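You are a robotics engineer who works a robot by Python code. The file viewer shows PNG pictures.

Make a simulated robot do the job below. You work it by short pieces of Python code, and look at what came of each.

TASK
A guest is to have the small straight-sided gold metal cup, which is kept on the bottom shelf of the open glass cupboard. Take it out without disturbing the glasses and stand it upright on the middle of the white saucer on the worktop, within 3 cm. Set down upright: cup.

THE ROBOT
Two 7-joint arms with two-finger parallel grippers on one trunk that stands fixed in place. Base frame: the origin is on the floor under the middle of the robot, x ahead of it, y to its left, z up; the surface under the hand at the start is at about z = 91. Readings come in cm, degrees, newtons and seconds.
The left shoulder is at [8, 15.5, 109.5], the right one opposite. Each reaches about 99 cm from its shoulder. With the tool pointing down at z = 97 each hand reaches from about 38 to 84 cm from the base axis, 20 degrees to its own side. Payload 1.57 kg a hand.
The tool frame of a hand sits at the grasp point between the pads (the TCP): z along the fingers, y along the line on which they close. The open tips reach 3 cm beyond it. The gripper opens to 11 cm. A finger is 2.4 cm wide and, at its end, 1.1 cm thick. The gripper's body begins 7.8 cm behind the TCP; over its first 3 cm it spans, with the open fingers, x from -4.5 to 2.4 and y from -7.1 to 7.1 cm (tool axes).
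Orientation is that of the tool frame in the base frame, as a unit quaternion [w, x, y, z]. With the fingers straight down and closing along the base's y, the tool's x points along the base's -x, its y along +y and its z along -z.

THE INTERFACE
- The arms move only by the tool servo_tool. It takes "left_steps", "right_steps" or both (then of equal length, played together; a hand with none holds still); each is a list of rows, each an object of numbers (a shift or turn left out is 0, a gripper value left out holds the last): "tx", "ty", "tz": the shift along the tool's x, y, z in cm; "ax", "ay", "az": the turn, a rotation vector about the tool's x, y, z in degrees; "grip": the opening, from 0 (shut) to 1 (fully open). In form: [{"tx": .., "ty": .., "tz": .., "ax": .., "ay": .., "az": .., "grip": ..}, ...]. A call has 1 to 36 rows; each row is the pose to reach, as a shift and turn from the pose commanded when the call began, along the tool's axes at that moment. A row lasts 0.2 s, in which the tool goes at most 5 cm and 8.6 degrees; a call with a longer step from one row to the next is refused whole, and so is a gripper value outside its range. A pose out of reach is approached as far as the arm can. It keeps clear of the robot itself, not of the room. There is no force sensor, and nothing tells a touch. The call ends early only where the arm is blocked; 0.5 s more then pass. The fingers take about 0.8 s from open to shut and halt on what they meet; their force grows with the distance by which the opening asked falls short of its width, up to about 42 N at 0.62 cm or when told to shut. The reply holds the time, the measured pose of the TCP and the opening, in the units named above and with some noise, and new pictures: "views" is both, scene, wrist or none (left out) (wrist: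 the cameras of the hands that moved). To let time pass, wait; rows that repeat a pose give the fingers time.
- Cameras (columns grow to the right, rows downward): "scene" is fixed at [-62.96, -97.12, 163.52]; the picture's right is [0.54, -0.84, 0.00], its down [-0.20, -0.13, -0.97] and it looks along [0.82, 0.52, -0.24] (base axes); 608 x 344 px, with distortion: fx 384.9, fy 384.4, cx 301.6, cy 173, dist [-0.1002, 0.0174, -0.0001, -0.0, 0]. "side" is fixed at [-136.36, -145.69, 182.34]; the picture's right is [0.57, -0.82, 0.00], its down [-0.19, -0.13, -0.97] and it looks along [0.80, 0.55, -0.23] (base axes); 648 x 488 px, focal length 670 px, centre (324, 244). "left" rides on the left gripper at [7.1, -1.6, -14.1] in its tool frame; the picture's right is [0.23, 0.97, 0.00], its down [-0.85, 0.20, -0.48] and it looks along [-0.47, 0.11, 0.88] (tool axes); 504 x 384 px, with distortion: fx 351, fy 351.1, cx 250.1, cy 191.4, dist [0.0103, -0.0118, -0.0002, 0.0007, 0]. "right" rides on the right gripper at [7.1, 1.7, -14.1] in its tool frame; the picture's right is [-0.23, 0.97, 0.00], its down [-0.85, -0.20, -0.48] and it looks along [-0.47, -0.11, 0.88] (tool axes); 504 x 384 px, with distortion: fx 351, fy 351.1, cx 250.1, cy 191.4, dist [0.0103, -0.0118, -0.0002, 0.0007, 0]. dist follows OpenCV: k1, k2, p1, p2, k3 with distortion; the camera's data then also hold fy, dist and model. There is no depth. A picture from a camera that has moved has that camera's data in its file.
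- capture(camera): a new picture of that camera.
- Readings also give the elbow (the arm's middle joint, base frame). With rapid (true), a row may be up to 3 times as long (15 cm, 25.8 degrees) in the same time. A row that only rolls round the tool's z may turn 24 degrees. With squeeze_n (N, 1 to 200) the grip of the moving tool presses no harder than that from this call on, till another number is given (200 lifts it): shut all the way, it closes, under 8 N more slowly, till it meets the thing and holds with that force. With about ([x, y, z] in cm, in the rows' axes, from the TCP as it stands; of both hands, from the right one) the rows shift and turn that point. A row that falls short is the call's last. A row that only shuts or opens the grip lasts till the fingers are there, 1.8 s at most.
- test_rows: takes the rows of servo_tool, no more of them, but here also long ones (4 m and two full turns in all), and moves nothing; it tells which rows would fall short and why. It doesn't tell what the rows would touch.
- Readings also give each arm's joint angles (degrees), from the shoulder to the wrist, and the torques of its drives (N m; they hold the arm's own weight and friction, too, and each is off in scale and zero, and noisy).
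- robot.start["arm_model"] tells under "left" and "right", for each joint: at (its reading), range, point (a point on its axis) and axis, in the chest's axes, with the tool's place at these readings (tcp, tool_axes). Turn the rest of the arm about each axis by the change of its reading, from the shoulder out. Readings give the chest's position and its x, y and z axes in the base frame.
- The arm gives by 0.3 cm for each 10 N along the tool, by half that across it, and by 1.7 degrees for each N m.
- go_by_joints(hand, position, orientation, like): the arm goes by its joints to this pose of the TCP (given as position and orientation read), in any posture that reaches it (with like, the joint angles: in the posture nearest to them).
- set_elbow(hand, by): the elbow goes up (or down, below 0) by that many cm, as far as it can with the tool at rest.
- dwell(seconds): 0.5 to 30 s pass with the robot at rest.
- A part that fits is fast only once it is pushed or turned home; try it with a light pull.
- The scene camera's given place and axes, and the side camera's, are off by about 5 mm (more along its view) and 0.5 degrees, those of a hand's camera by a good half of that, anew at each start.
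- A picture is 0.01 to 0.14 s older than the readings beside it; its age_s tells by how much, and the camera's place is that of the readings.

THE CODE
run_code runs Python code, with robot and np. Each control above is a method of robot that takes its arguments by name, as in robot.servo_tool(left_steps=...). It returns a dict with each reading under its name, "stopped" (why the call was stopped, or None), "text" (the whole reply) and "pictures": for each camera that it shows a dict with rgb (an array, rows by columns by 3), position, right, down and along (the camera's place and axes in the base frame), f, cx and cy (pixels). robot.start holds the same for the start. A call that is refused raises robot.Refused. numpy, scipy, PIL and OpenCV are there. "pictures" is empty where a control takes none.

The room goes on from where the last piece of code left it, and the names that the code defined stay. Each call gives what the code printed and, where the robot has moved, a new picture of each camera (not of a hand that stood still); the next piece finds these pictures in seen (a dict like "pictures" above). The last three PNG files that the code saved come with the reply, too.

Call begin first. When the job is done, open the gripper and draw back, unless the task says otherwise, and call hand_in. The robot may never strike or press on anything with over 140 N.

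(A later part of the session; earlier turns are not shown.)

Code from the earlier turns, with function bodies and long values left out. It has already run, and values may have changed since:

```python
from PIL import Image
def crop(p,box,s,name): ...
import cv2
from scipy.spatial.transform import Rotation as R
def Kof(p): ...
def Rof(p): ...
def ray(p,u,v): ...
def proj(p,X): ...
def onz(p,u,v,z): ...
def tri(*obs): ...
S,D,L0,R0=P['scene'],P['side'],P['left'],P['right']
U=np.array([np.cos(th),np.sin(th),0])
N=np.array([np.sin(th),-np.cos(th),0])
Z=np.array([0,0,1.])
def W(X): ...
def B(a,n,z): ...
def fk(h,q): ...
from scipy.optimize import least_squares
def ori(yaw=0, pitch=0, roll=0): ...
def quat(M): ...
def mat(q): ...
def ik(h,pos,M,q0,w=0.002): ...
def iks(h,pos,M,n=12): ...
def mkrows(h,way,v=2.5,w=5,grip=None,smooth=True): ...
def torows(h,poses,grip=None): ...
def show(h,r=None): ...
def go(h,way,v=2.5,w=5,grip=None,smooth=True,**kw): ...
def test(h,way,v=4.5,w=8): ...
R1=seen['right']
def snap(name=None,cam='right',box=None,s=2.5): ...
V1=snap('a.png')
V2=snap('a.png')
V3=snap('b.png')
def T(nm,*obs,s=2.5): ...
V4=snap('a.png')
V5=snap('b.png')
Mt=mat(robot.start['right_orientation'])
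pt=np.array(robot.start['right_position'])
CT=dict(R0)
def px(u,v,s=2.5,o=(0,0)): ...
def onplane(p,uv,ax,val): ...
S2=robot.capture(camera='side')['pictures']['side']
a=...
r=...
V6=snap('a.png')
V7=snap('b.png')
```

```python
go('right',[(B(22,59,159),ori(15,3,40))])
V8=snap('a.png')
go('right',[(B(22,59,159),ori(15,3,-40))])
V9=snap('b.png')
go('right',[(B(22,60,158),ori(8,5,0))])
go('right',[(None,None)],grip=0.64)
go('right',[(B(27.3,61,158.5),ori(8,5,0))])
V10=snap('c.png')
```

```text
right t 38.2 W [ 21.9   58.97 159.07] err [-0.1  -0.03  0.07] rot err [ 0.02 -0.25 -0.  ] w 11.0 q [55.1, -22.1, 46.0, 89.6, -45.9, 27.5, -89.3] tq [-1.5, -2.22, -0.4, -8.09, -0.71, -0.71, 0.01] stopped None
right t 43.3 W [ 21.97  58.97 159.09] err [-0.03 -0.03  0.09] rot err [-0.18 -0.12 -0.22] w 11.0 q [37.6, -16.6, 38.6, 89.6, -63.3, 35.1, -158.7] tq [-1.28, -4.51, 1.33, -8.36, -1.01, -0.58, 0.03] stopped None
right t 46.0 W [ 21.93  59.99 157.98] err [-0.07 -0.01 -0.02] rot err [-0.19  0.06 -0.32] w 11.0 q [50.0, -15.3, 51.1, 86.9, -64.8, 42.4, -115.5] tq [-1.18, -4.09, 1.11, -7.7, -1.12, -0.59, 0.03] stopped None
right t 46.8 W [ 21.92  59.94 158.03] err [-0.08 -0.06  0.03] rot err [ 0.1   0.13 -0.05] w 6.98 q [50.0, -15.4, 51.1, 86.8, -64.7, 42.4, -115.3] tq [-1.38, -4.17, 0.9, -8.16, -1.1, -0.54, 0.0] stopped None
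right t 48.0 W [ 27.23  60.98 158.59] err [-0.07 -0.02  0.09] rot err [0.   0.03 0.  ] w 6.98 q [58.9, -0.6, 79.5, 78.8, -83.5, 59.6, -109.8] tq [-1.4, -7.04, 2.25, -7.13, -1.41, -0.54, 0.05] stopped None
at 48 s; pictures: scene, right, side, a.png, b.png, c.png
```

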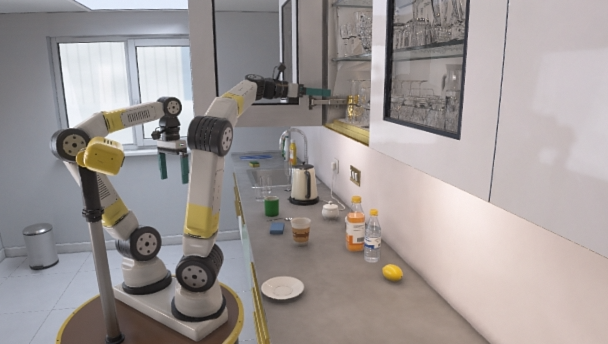

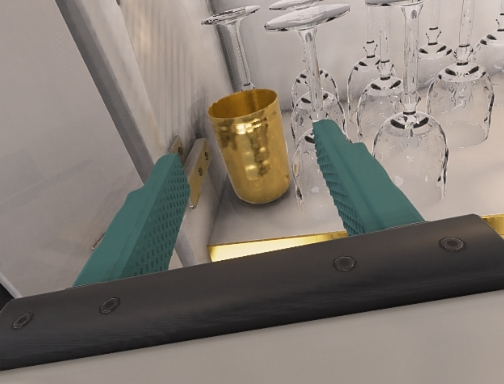

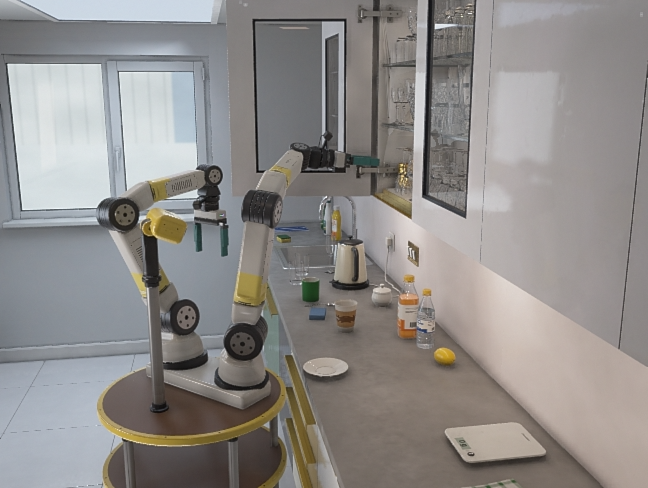

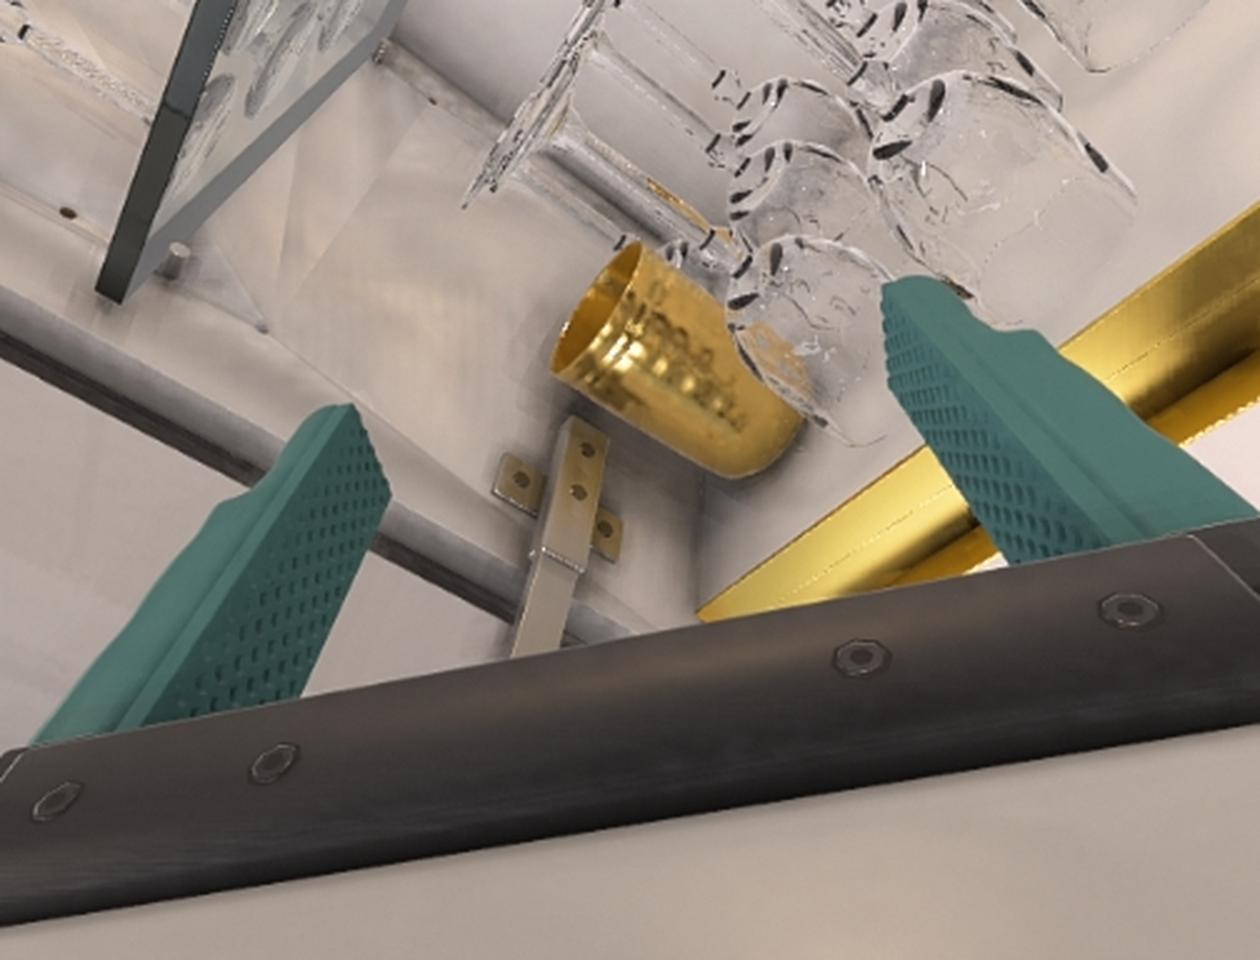

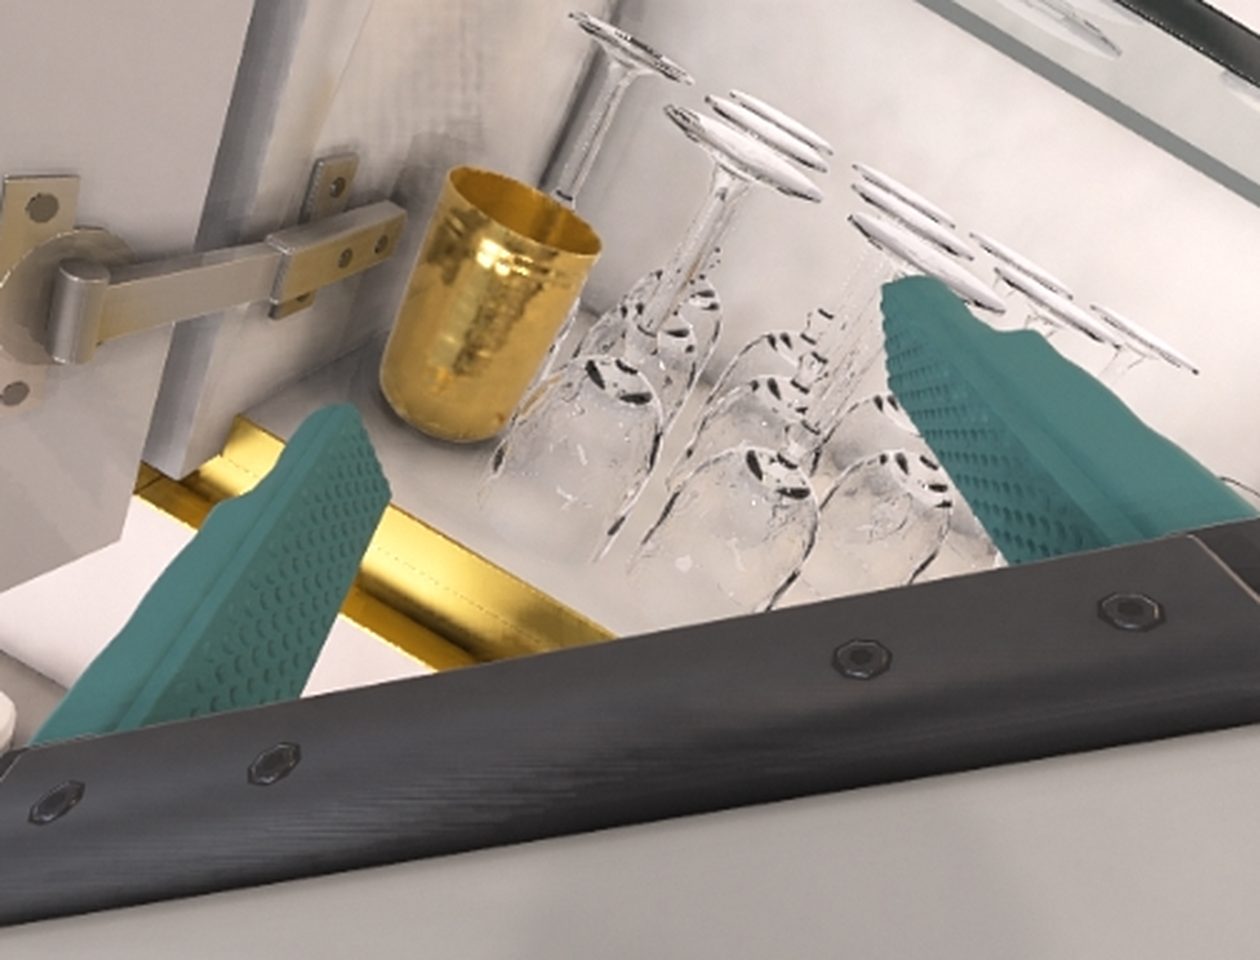

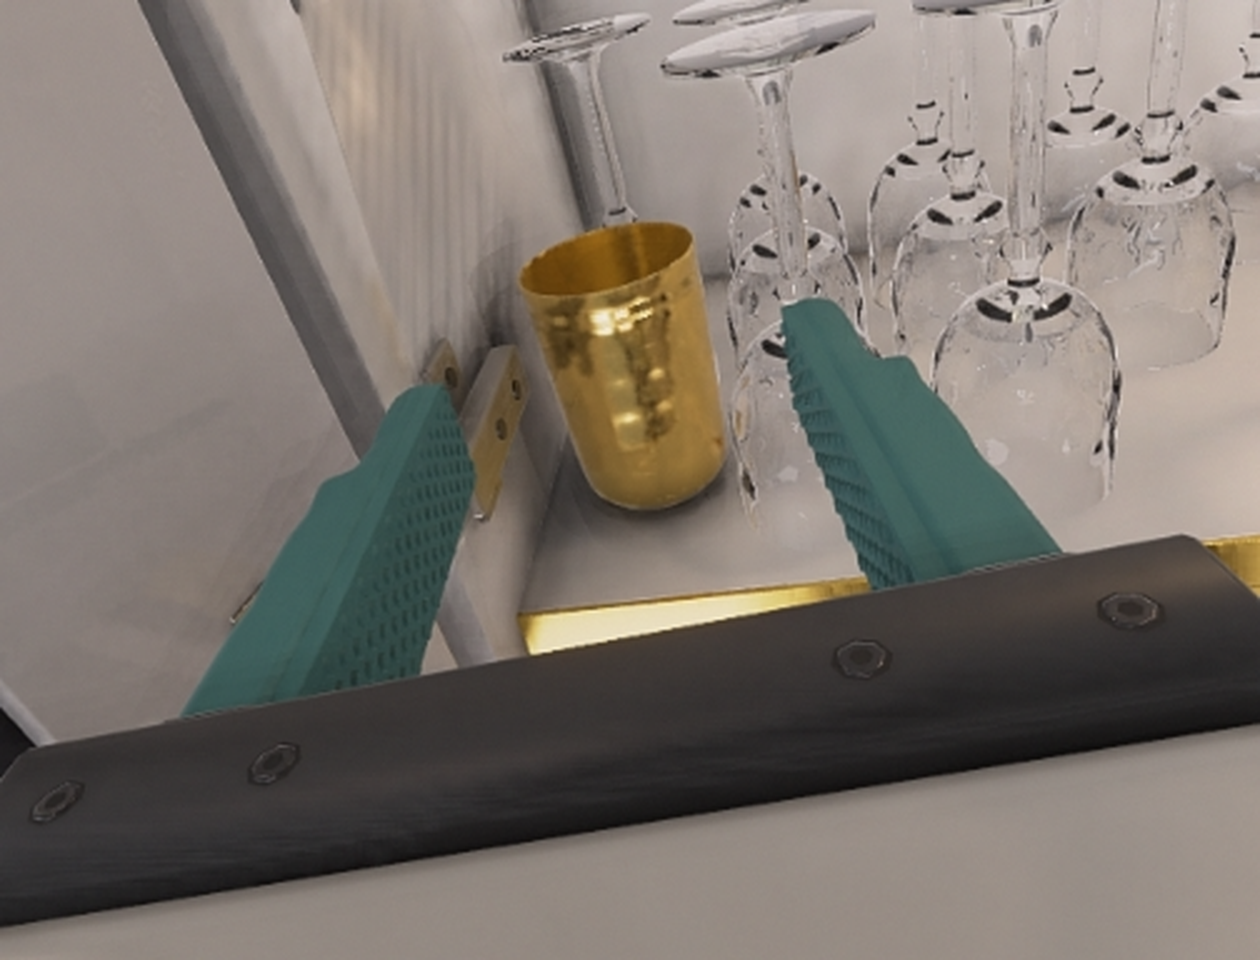

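```python
VV={1:V1,2:V2,3:V3,4:V4,5:V5,6:V6,7:V7,8:V8,9:V9,10:V10}
F={'s1':{1:(277,387),3:(509,389),5:(388,431),6:(480,617),7:(430,449),8:(578,491),9:(346,258),10:(501,429)},
's2':{1:(297,365),2:(29,527),3:(517,370),5:(401,404),6:(503,597),7:(449,400),8:(587,449),9:(381,243),10:(517,389)},
'wt':{1:(233,347),3:(464,345),4:(344,393),5:(342,391),6:(442,569),7:(378,405),8:(521,479),9:(337,186),10:(451,377)},
'dup':{1:(55,473),4:(201,541),5:(199,539),9:(42,207)},
'dlo':{3:(420,609),5:(275,677),9:(14,392)},
'hole':{6:(366,286),7:(191,72),8:(263,329),10:(297,7),5:(211,91),1:(88,60)},
'hole2':{6:(320,87),8:(68,212)},
'gs':{3:(521,574),5:(413,597),7:(457,602),8:(697,612),9:(238,415),10:(518,614)},
'shelfLb':{6:(304,160),8:(121,304)},
'shelfLt':{6:(298,134),8:(95,290)},
'backpin':{6:(543,249),8:(381,52)},
'backhole':{6:(549,305),8:(432,100)},
}
def refine(p,u,v,rad=3.2):
    g=cv2.cvtColor(p['rgb'],cv2.COLOR_RGB2GRAY).astype(float)
    for it in range(4):
        ys,xs=np.mgrid[int(v)-5:int(v)+7,int(u)-5:int(u)+7]
        ok=(xs>=0)&(ys>=0);G=g[np.clip(ys,0,383),np.clip(xs,0,503)]
        d=np.hypot(xs-u,ys-v);m=(d<rad)&ok
        w=np.clip(np.percentile(G[m],80)-G,0,None)*m
        u,v=(w*xs).sum()/w.sum(),(w*ys).sum()/w.sum()
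    return u,v
OB=[(n,k,px(*uv)) for n,d in F.items() for k,uv in d.items()]
a_,b_=np.radians(13.1),np.radians(28.5)
Rct=np.array([[-np.sin(a_),np.cos(a_),0],[-np.cos(b_)*np.cos(a_),-np.cos(b_)*np.sin(a_),-np.sin(b_)],[-np.sin(b_)*np.cos(a_),-np.sin(b_)*np.sin(a_),np.cos(b_)]]);pct=np.array([7.11,1.655,-14.1])
def toolpose(p):
    Rc=Rof(p);u_,s_,vt=np.linalg.svd(Rc);Rc=u_@vt
    M=Rc.T@Rct; return np.array(p['position'])-M@pct,M
def corr(p,x):
    t,M=toolpose(p);q=dict(p);Rn=Rct@R.from_rotvec(np.radians(x[3:6])).as_matrix().T
    q['position']=t+M@(pct+x[:3]);Rc=Rn@M.T;q['right'],q['down'],q['along']=Rc;return q
def camtool(x):
    q=dict(V1);q['position']=pct+x[:3];q['right'],q['down'],q['along']=Rct@R.from_rotvec(np.radians(x[3:6])).as_matrix().T;return q
for k,p in VV.items(): print(k,W(toolpose(p)[0]),p['age_s'])
names=list(F);X0=np.array([tri(*[(VV[k],*px(*uv)) for k,uv in F[n].items()])[0] for n in names])
def res(x):
    C={k:corr(p,x) for k,p in VV.items()};X=x[6:].reshape(-1,3)
    r=[(proj(C[k],X[names.index(n)])[0]-uv)/0.6 for n,k,uv in OB]
    return np.r_[np.concatenate(r),x[:3]/0.3,x[3:6]/0.3]
x0=np.r_[np.zeros(6),X0.ravel()]
s=least_squares(res,x0,loss='soft_l1');xc=s.x[:6]
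sd=np.sqrt(np.diag(np.linalg.inv(s.jac.T@s.jac)))
print('mount',xc,sd[:6],'rms',np.sqrt(np.mean(res(s.x)[:-6]**2))*.6)
for i,n in enumerate(names): print(n,W(s.x[6+3*i:9+3*i]),W(X0[i]),sd[6+3*i:9+3*i])
rr=res(s.x)[:-6].reshape(-1,2)*.6
for k in VV: print(k,[(n,tuple(r.round(1))) for (n,kk,_),r in zip(OB,rr) if kk==k].__repr__().replace('np.float64',''))
```

```text
1 [ 18.89  52.95 157.27] 0.019
2 [ 16.96  55.04 157.  ] 0.038
3 [ 28.13  54.92 157.2 ] 0.046
4 [ 23.08  55.07 159.15] 0.022
5 [ 23.09  55.1  159.08] 0.029
6 [ 24.06  58.03 160.12] 0.028
7 [ 23.93  62.02 161.21] 0.041
8 [ 22.06  58.91 159.19] 0.022
9 [ 21.99  58.96 159.1 ] 0.046
10 [ 27.14  61.01 158.47] 0.019
mount [ 0.06  0.13 -0.32 -0.18 -0.16 -0.12] [0.11 0.08 0.11 0.16 0.19 0.16] rms 0.9046678393029023
s1 [ 32.94  69.85 154.58] [ 33.07  69.88 154.72] [0.16 0.06 0.07]
s2 [ 33.03  72.35 154.54] [ 33.14  72.33 154.7 ] [0.16 0.07 0.07]
wt [ 34.03  70.03 156.41] [ 34.15  70.07 156.54] [0.17 0.06 0.06]
dup [ 34.34  59.26 157.03] [ 34.21  59.1  157.23] [0.25 0.07 0.12]
dlo [ 34.56  59.54 152.23] [ 34.66  59.61 152.37] [0.24 0.08 0.16]
hole [ 34.55  70.51 166.56] [ 34.59  70.46 166.58] [0.3  0.09 0.06]
hole2 [ 34.49  70.36 173.02] [ 34.85  70.77 173.26] [0.26 0.07 0.12]
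gs [ 34.26  68.88 147.77] [ 34.41  68.99 147.94] [0.15 0.06 0.1 ]
shelfLb [ 34.3   67.89 170.09] [ 34.65  68.26 170.29] [0.23 0.06 0.09]
shelfLt [ 34.24  67.79 170.84] [ 34.58  68.16 171.04] [0.23 0.06 0.1 ]
backpin [ 34.42  92.25 169.88] [ 34.97  93.16 170.2 ] [0.7  0.32 0.14]
backhole [ 34.65  91.8  166.67] [ 35.2   92.69 166.94] [0.7  0.31 0.11]
1 [('s1', ((0.1), (0.5))), ('s2', ((-0.2), (0.2))), ('wt', ((-0.4), (0.6))), ('dup', ((-0.1), (-0.4))), ('hole', ((0.1), (0.2)))]
2 [('s2', ((-0.8), (-1.2)))]
3 [('s1', ((0.8), (0.8))), ('s2', ((0.3), (0.9))), ('wt', ((1.5), (1.0))), ('dlo', ((1.7), (0.6))), ('gs', ((1.1), (-0.1)))]
4 [('wt', ((-0.7), (-0.4))), ('dup', ((-0.3), (0.3)))]
5 [('s1', ((-0.7), (-0.3))), ('s2', ((-0.6), (-0.0))), ('wt', ((-0.3), (-0.7))), ('dup', ((-0.3), (0.0))), ('dlo', ((-0.9), (-0.2))), ('hole', ((-1.4), (0.5))), ('gs', ((-1.6), (0.7)))]
6 [('s1', ((0.3), (-0.4))), ('s2', ((0.3), (0.0))), ('wt', ((0.1), (-0.2))), ('hole', ((0.2), (-1.7))), ('hole2', ((-0.1), (-0.1))), ('shelfLb', ((-0.0), (-0.0))), ('shelfLt', ((0.0), (0.1))), ('backpin', ((-0.2), (-0.3))), ('backhole', ((-0.2), (-0.3)))]
7 [('s1', ((0.1), (0.9))), ('s2', ((0.4), (0.7))), ('wt', ((0.4), (0.8))), ('hole', ((0.9), (1.4))), ('gs', ((0.4), (0.4)))]
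8 [('s1', ((0.3), (-0.0))), ('s2', ((0.4), (-0.1))), ('wt', ((0.6), (-0.1))), ('hole', ((0.6), (-0.7))), ('hole2', ((0.1), (0.0))), ('gs', ((0.1), (-0.3))), ('shelfLb', ((0.0), (0.0))), ('shelfLt', ((-0.1), (-0.0))), ('backpin', ((0.3), (0.1))), ('backhole', ((0.3), (0.1)))]
9 [('s1', ((0.1), (-0.2))), ('s2', ((0.4), (0.5))), ('wt', ((0.2), (0.3))), ('dup', ((0.4), (0.3))), ('dlo', ((0.1), (-0.2))), ('gs', ((0.1), (0.1)))]
10 [('s1', ((-2.1), (-1.9))), ('s2', ((-2.4), (-1.4))), ('wt', ((-2.7), (-1.2))), ('hole', ((-3.8), (-3.8))), ('gs', ((-1.7), (-0.6)))]
at 48 s; pictures: none, as the robot has not moved
```

```python
from PIL import ImageDraw
def over(p,box,s,curves,name=None,pts=None):
    im=Image.fromarray(p['rgb']).crop(box);im=im.resize((int(im.width*s),int(im.height*s)),Image.BICUBIC);d=ImageDraw.Draw(im)
    for X,c in curves:
        uv=(proj(p,X)-box[:2]+.5)*s-.5;d.line([tuple(x) for x in uv],fill=c,width=1)
    if pts is not None:
        for u,v in (np.array(pts)-box[:2]+.5)*s-.5: d.ellipse((u-1,v-1,u+1,v+1),fill='red')
    if name: im.save(name)
    return im
def circ(a,n,z,r): t=np.linspace(0,2*np.pi,73);return np.array([B(a+r*np.cos(x),n+r*np.sin(x),z) for x in t])
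def goldness(p):
    f=p['rgb'].astype(float);return (f[...,0]+f[...,1])/2-f[...,2]
from skimage import measure
```

```text
Traceback (most recent call last):
  File "code16", line 13, in <module>
    from skimage import measure
ModuleNotFoundError: No module named 'skimage'
at 48 s; pictures: none, as the robot has not moved
```

```python
crop(V5,(180,120,310,280),8,'a.png')
crop(V8,(60,130,200,300),7,'b.png')
crop(V6,(330,95,480,240),8,'c.png')
```

```text
at 48 s; pictures: a.png, b.png, c.png
```

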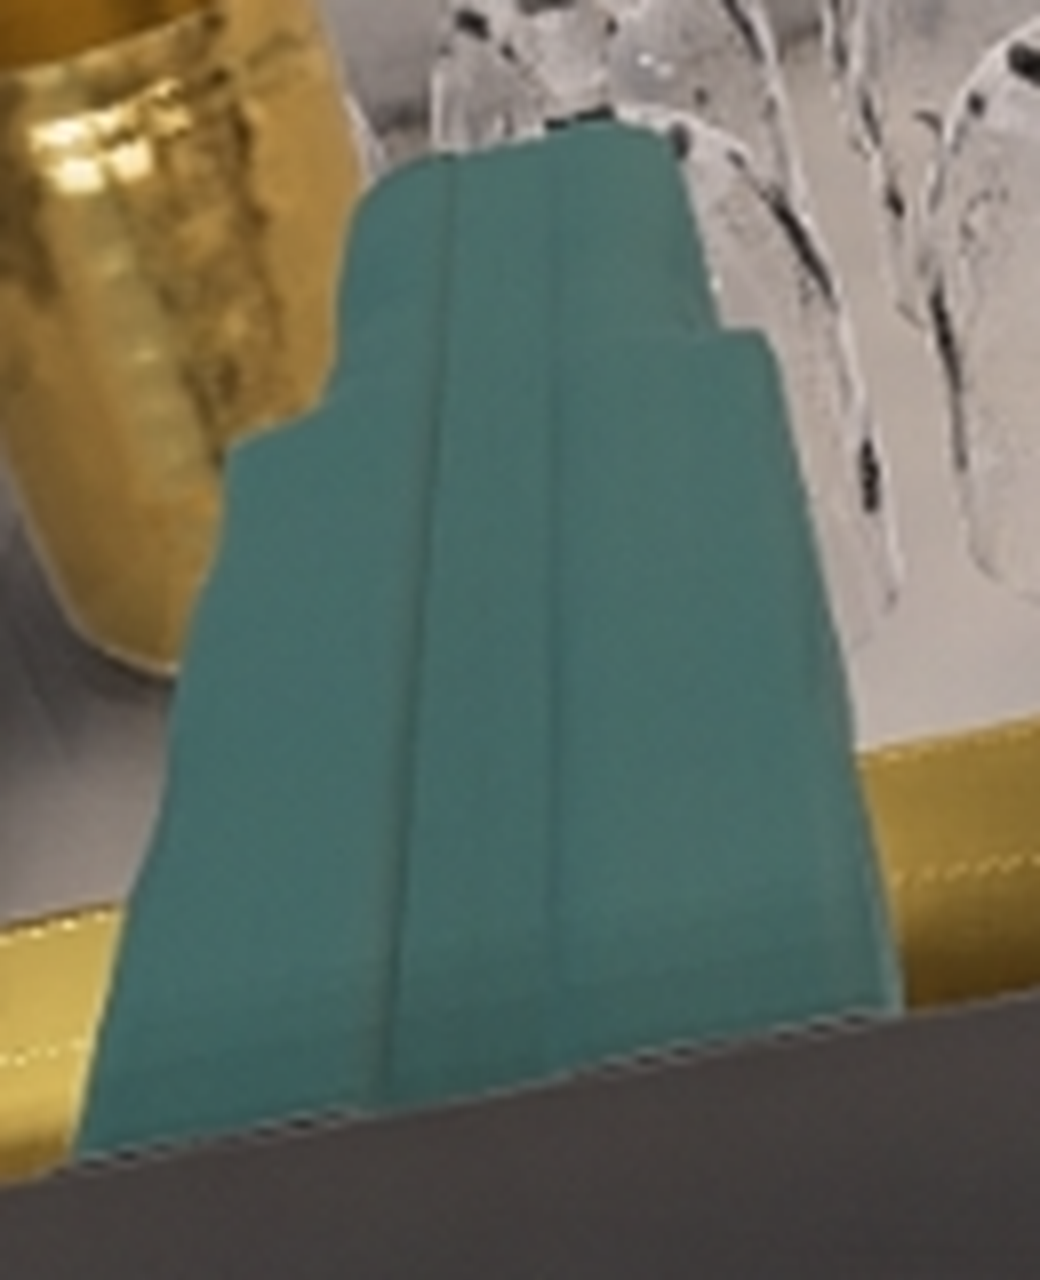

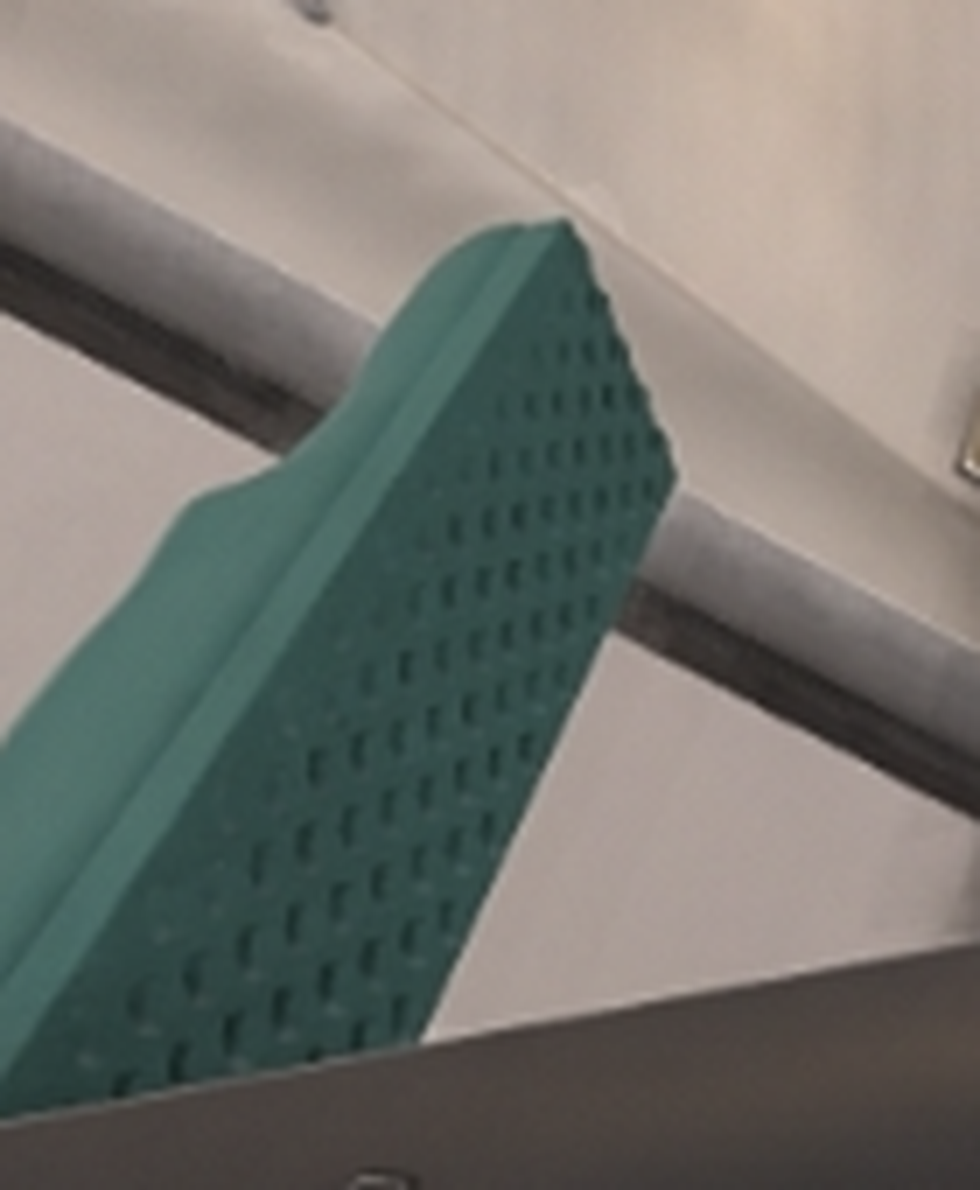

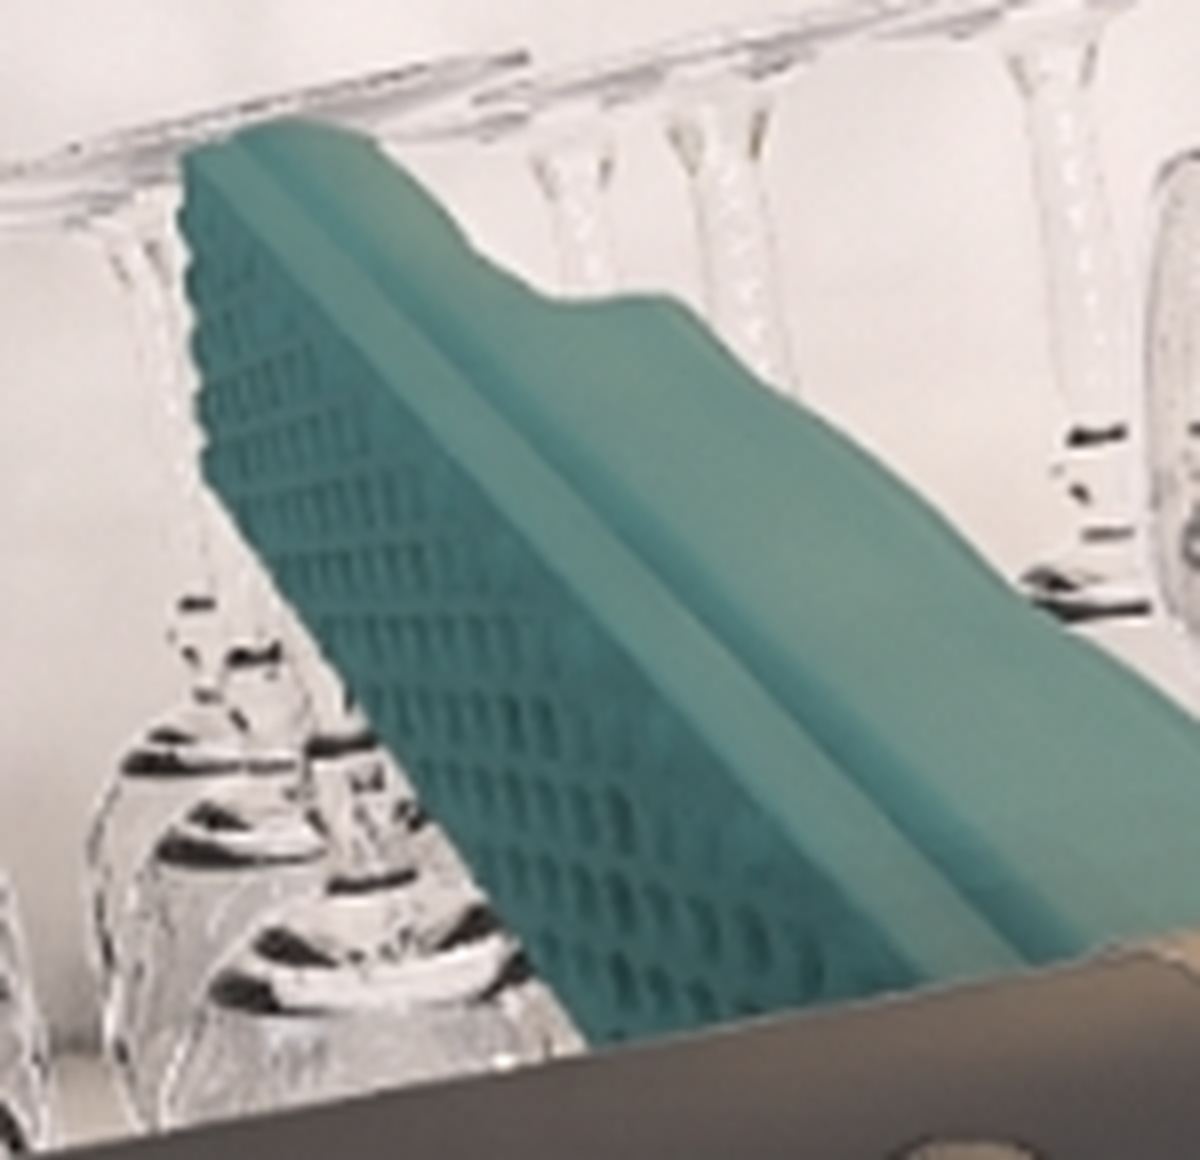

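```python
from scipy.ndimage import map_coordinates
FT=[(px(568,218,7,(60,130)),(1,-1)),(px(679,480,7,(60,130)),(-1,-1)),(px(183,155,8,(330,95)),(1,1)),(px(203,478,8,(330,95)),(-1,1)),(px(503,148,8,(180,120)),(1,0))]
FE=[(px(0,1075,7,(60,130)),(1,-1)),(px(422,1040,7,(60,130)),(-1,-1)),(px(930,985,8,(330,95)),(1,1)),(px(590,1050,8,(330,95)),(-1,1)),(px(462,1088,8,(180,120)),(1,0))]
keys=list(VV)
def corr2(p,x,e):
    q=corr(p,x);t,M=toolpose(p);Re=R.from_rotvec(np.radians(e[3:])).as_matrix()
    q['position']=t+e[:3]+Re@(q['position']-t);q['right'],q['down'],q['along']=Rof(q)@Re.T;return q
# rim ends & foot ends (tangent rays of horizontal circles)
RIM={1:[(301,283),(439,242)],2:[(25,433),(200,374)],3:[(514,291),(658,251)],4:[(403,322),(545,277)],5:[(403,320),(545,275)],6:[(521,518),(668,486)],7:[(453,292),(626,238)],8:[(553,370),(638,243)],9:[(449,173),(602,246)],10:[(519,280),(693,234)]}
def resF(x,fp):
    c=camtool(x);r=[]
    for uv,(sx,sy) in FT: r+=list((proj(c,[sx*fp[0],sy*fp[2],fp[1]])[0]-uv)/0.6)
    for uv,(sx,sy) in FE:
        a,b=proj(c,[[sx*fp[0],sy*fp[2],2],[sx*fp[0],sy*fp[2],-6]]);d=(b-a)/np.linalg.norm(b-a);w=uv-a;r.append((d[0]*w[1]-d[1]*w[0])/1.0)
    return np.r_[r,(fp-[1.2,3,5.52])/[.05,.1,.03]]
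nf=len(names)
def unpack(x): return x[:6],x[6:9],x[9:9+6*len(keys)].reshape(-1,6),x[9+6*len(keys):].reshape(-1,3)
def res2(x):
    m,fp,E,X=unpack(x);C={k:corr2(VV[k],m,E[i]) for i,k in enumerate(keys)}
    r=[(proj(C[k],X[names.index(n)])[0]-uv)/(1.2 if n in('hole','gs') else 0.4) for n,k,uv in OB]
    return np.r_[np.concatenate(r),resF(m,fp),m[:3]/0.2,m[3:6]/0.25,(E/[.07,.07,.07,.13,.13,.13]).ravel()]
x0=np.r_[np.zeros(6),1.2,3,5.5,np.zeros(6*len(keys)),X0.ravel()]
s=least_squares(res2,x0,loss='soft_l1');m,fp,E,X=unpack(s.x);xc=m
sd=np.sqrt(np.diag(np.linalg.inv(s.jac.T@s.jac)))
print('mount',m,sd[:6],fp,'cost',s.cost);print(resF(m,fp));print(E)
for i,n in enumerate(names): print(n,W(X[i]))
C={k:corr2(VV[k],m,E[i]) for i,k in enumerate(keys)}
def TC(nm,d,s=2.5):
    X,e=tri(*[(C[k],*px(*uv,s)) for k,uv in d.items()]);print(nm,W(X),e);return W(X)
def fitcirc(obs,x0):
    def f(x):
        r=[];t=np.linspace(0,2*np.pi,721);P3=np.outer(x[0]+x[3]*np.cos(t),U)+np.outer(x[1]+x[3]*np.sin(t),N)+x[2]*Z
        for k,pts in obs.items():
            uv=proj(C[k],P3);c=uv.mean(0);ax=np.linalg.svd(uv-c,full_matrices=False)[2][0]
            pr=(uv-c)@ax;e=[uv[pr.argmin()],uv[pr.argmax()]];q=[np.array(px(*p)) for p in pts]
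            if np.linalg.norm(e[0]-q[0])>np.linalg.norm(e[1]-q[0]): e=e[::-1]
            for a,b in zip(e,q): r+=[(a-b)@ax,0.5*(a-b)@np.array([-ax[1],ax[0]])]
        return np.array(r)
    s=least_squares(f,x0,diff_step=None,x_scale=1,loss='soft_l1');print(s.x,np.sqrt(np.mean(s.fun**2)));return s.x
cup=fitcirc(RIM,[30,76.5,157,3.1])
g1=fitcirc({4:[(503,146),(657,103)],5:[(501,143),(658,101)],7:[(571,132),(787,73)],9:[(665,109),(823,198)],10:[(661,68),(876,17)]},[24,74,163,2.9])
gb=fitcirc({1:[(292,119),(405,92)],3:[(495,130),(609,100)],4:[(386,149),(504,116)],5:[(385,146),(503,113)],9:[(568,14),(694,83)],10:[(502,58),(651,18)]},[30.8,84,163,2.9])
ims=[]
for k,box in[(7,(160,0,340,230)),(10,(185,0,365,230))]:
    ims.append(np.array(over(C[k],box,4,[(circ(*cup),'red'),(circ(*g1),'blue'),(circ(*gb),'blue'),(circ(g1[0],g1[1],147.7,2.7),'blue'),(circ(cup[0],cup[1],147.9,2.4),'red'),(circ(g1[0],g1[1],156.3,.65),'blue')])))
Image.fromarray(np.hstack(ims)).save('a.png')
```

```text
mount [ 0.03  0.09 -0.09 -0.17 -0.18  0.17] [0.06 0.04 0.12 0.12 0.16 0.16] [1.16 2.93 5.54] cost 21.597842630403616
[ 0.53  0.34 -0.07 -0.44 -2.05 -0.99  0.71  1.99  0.25 -0.15 -0.11 -0.59 -0.35  0.21  0.14 -0.84 -0.68  0.68]
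[[ 0.02  0.01 -0.01  0.04  0.05  0.05]
 [ 0.03  0.04  0.04  0.   -0.06  0.06]
 [-0.04 -0.07 -0.07 -0.01  0.03 -0.03]
 [-0.    0.04  0.01 -0.04 -0.05  0.03]
 [ 0.01  0.03  0.02 -0.   -0.03 -0.  ]
 [-0.   -0.08 -0.03 -0.02  0.01 -0.04]
 [-0.02 -0.   -0.06  0.    0.04 -0.01]
 [-0.04 -0.02 -0.03  0.02  0.05 -0.03]
 [ 0.01 -0.03  0.04  0.03  0.   -0.07]
 [ 0.03  0.08  0.19 -0.02 -0.04  0.06]]
s1 [ 32.97  69.91 154.66]
s2 [ 33.03  72.35 154.65]
wt [ 34.05  70.1  156.49]
dup [ 34.54  59.6  157.01]
dlo [ 34.68  59.77 152.25]
hole [ 34.51  70.55 166.56]
hole2 [ 34.43  70.49 173.02]
gs [ 34.33  68.98 147.87]
shelfLb [ 34.25  68.   170.1 ]
shelfLt [ 34.18  67.91 170.84]
backpin [ 34.44  92.4  169.86]
backhole [ 34.67  91.93 166.66]
[ 29.94  76.29 157.12   3.03] 0.46660029331940883
[ 23.76  73.45 162.94   2.79] 0.38668701106430897
[ 30.36  82.52 163.01   2.71] 0.5300330980117499
at 48 s; pictures: a.png
```

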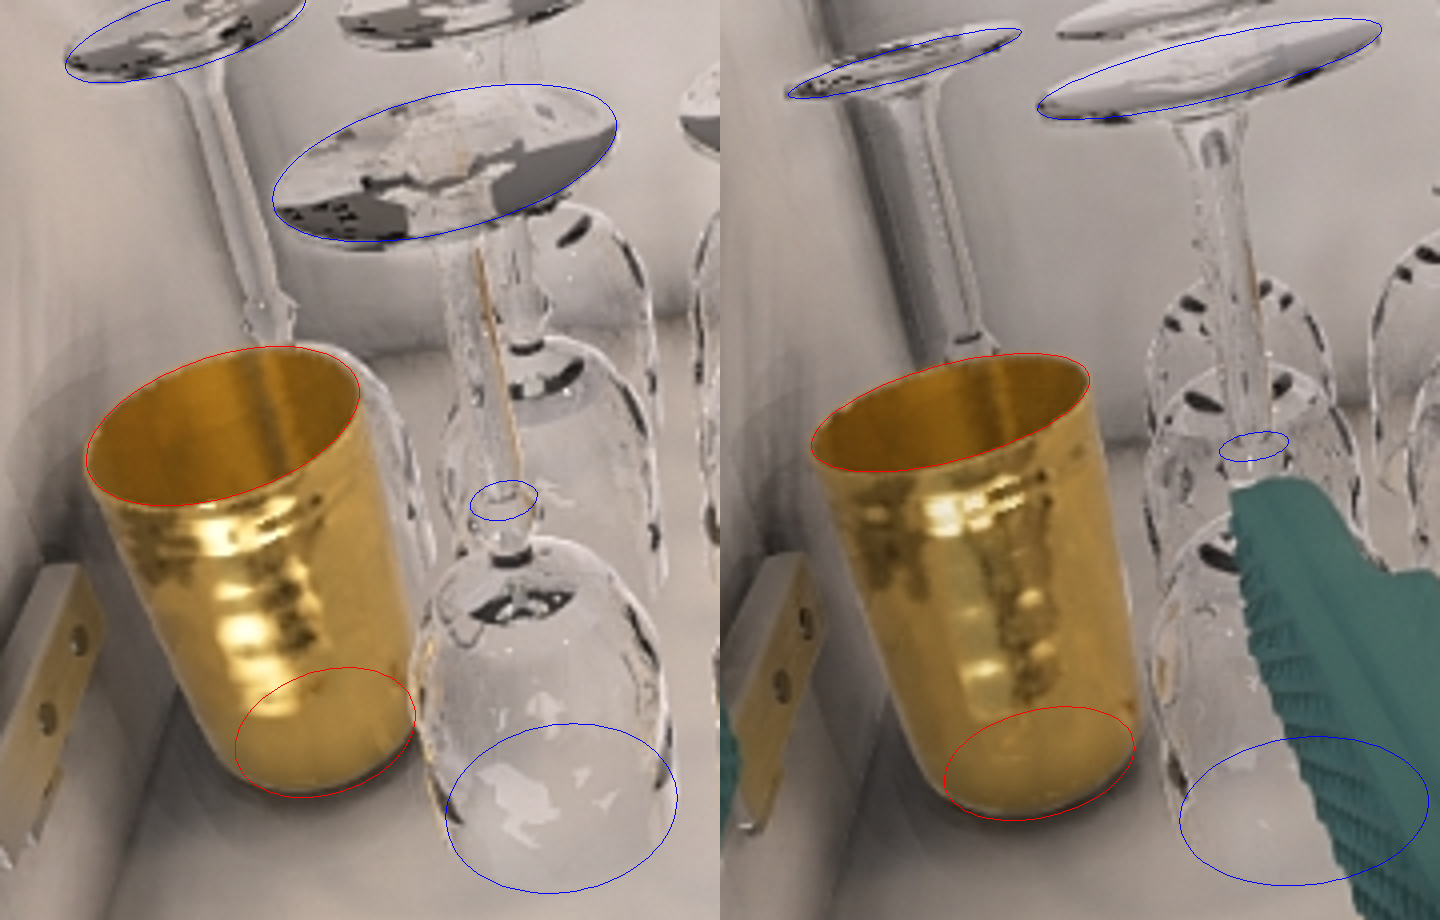

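```python
SA=W(onz(corr(R1,xc),232,23,91.6));print(SA)
for yaw in (-120,-100,-80,-60,-40,0,40,60,80,100,120):
    M=ori(yaw,18,0);pos=B(SA[0],SA[1],101)-M[:,2]*2
    print('yaw',yaw,'wrist',W(pos-M[:,2]*24.3))
    seenq=[]
    for q in iks('right',pos,M,n=6):
        if any(np.abs(q-x).max()<25 for x in seenq): continue
        seenq.append(q);print('    ',q.round(0),W(fk('right',q)[2][3]).round(0))
```

```text
[ 5.62 42.9  91.6 ]
yaw -120 wrist [ 27.28  55.41 109.13]
     [  2.  40.  -6. 107. -21. 104.  -7.] [ 11.  40. 136.]
     [ 30.  45.  32. 107. -29. 113.  14.] [  3.  48. 133.]
yaw -100 wrist [ 30.26  47.24 109.13]
     [ -5.  38.  -3. 115. -32.  99.  -8.] [ 13.  37. 138.]
yaw -80 wrist [ 30.26  38.56 109.13]
     [-12.  35.   0. 125. -43.  94.  -8.] [ 14.  34. 140.]
     [-63.  64. -68. 125. -12.  69. -54.] [ 28.  11. 130.]
     [-41.  41. -35. 125. 147. -81. 156.] [ 20.  24. 139.]
     [-38.  40. -31. 125. -35.  83. -22.] [ 19.  25. 140.]
yaw -60 wrist [ 27.28  30.39 109.13]
     [-17.  33.   4. 136. -54.  89.  -5.] [ 13.  31. 141.]
     [-60.  43. -46. 136. -40.  66. -27.] [ 20.  15. 140.]
yaw -40 wrist [ 21.7   23.74 109.13]
yaw 0 wrist [  5.62  17.89 109.13]
yaw 40 wrist [-10.45  23.74 109.13]
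yaw 60 wrist [-16.04  30.39 109.13]
yaw 80 wrist [-19.01  38.56 109.13]
yaw 100 wrist [-19.01  47.24 109.13]
     [ 38.  24. -37. 139.  56.  88.   4.] [ -8.  39. 142.]
     [-46. -82. -85. 139. -22.  50. 103.] [-44.  23. 110.]
     [ 18.  36. -63. 139.  59. 103.  -5.] [  0.  43. 138.]
yaw 120 wrist [-16.04  55.41 109.13]
     [ 36.  28. -30. 127.  45.  93.   8.] [ -7.  42. 140.]
     [ -69.  -42. -117.  127. -162.  -67. -132.] [-31.  34. 133.]
     [  53.   25.  -10.  127. -139.  -87. -166.] [-12.  40. 140.]
at 48 s; pictures: none, as the robot has not moved
```

```python
crop(V8,(180,60,380,280),6,'a.png')
crop(V9,(0,40,280,240),5,'b.png')
crop(V3,(190,80,360,215),8,'c.png')
```

```text
at 48 s; pictures: a.png, b.png, c.png
```

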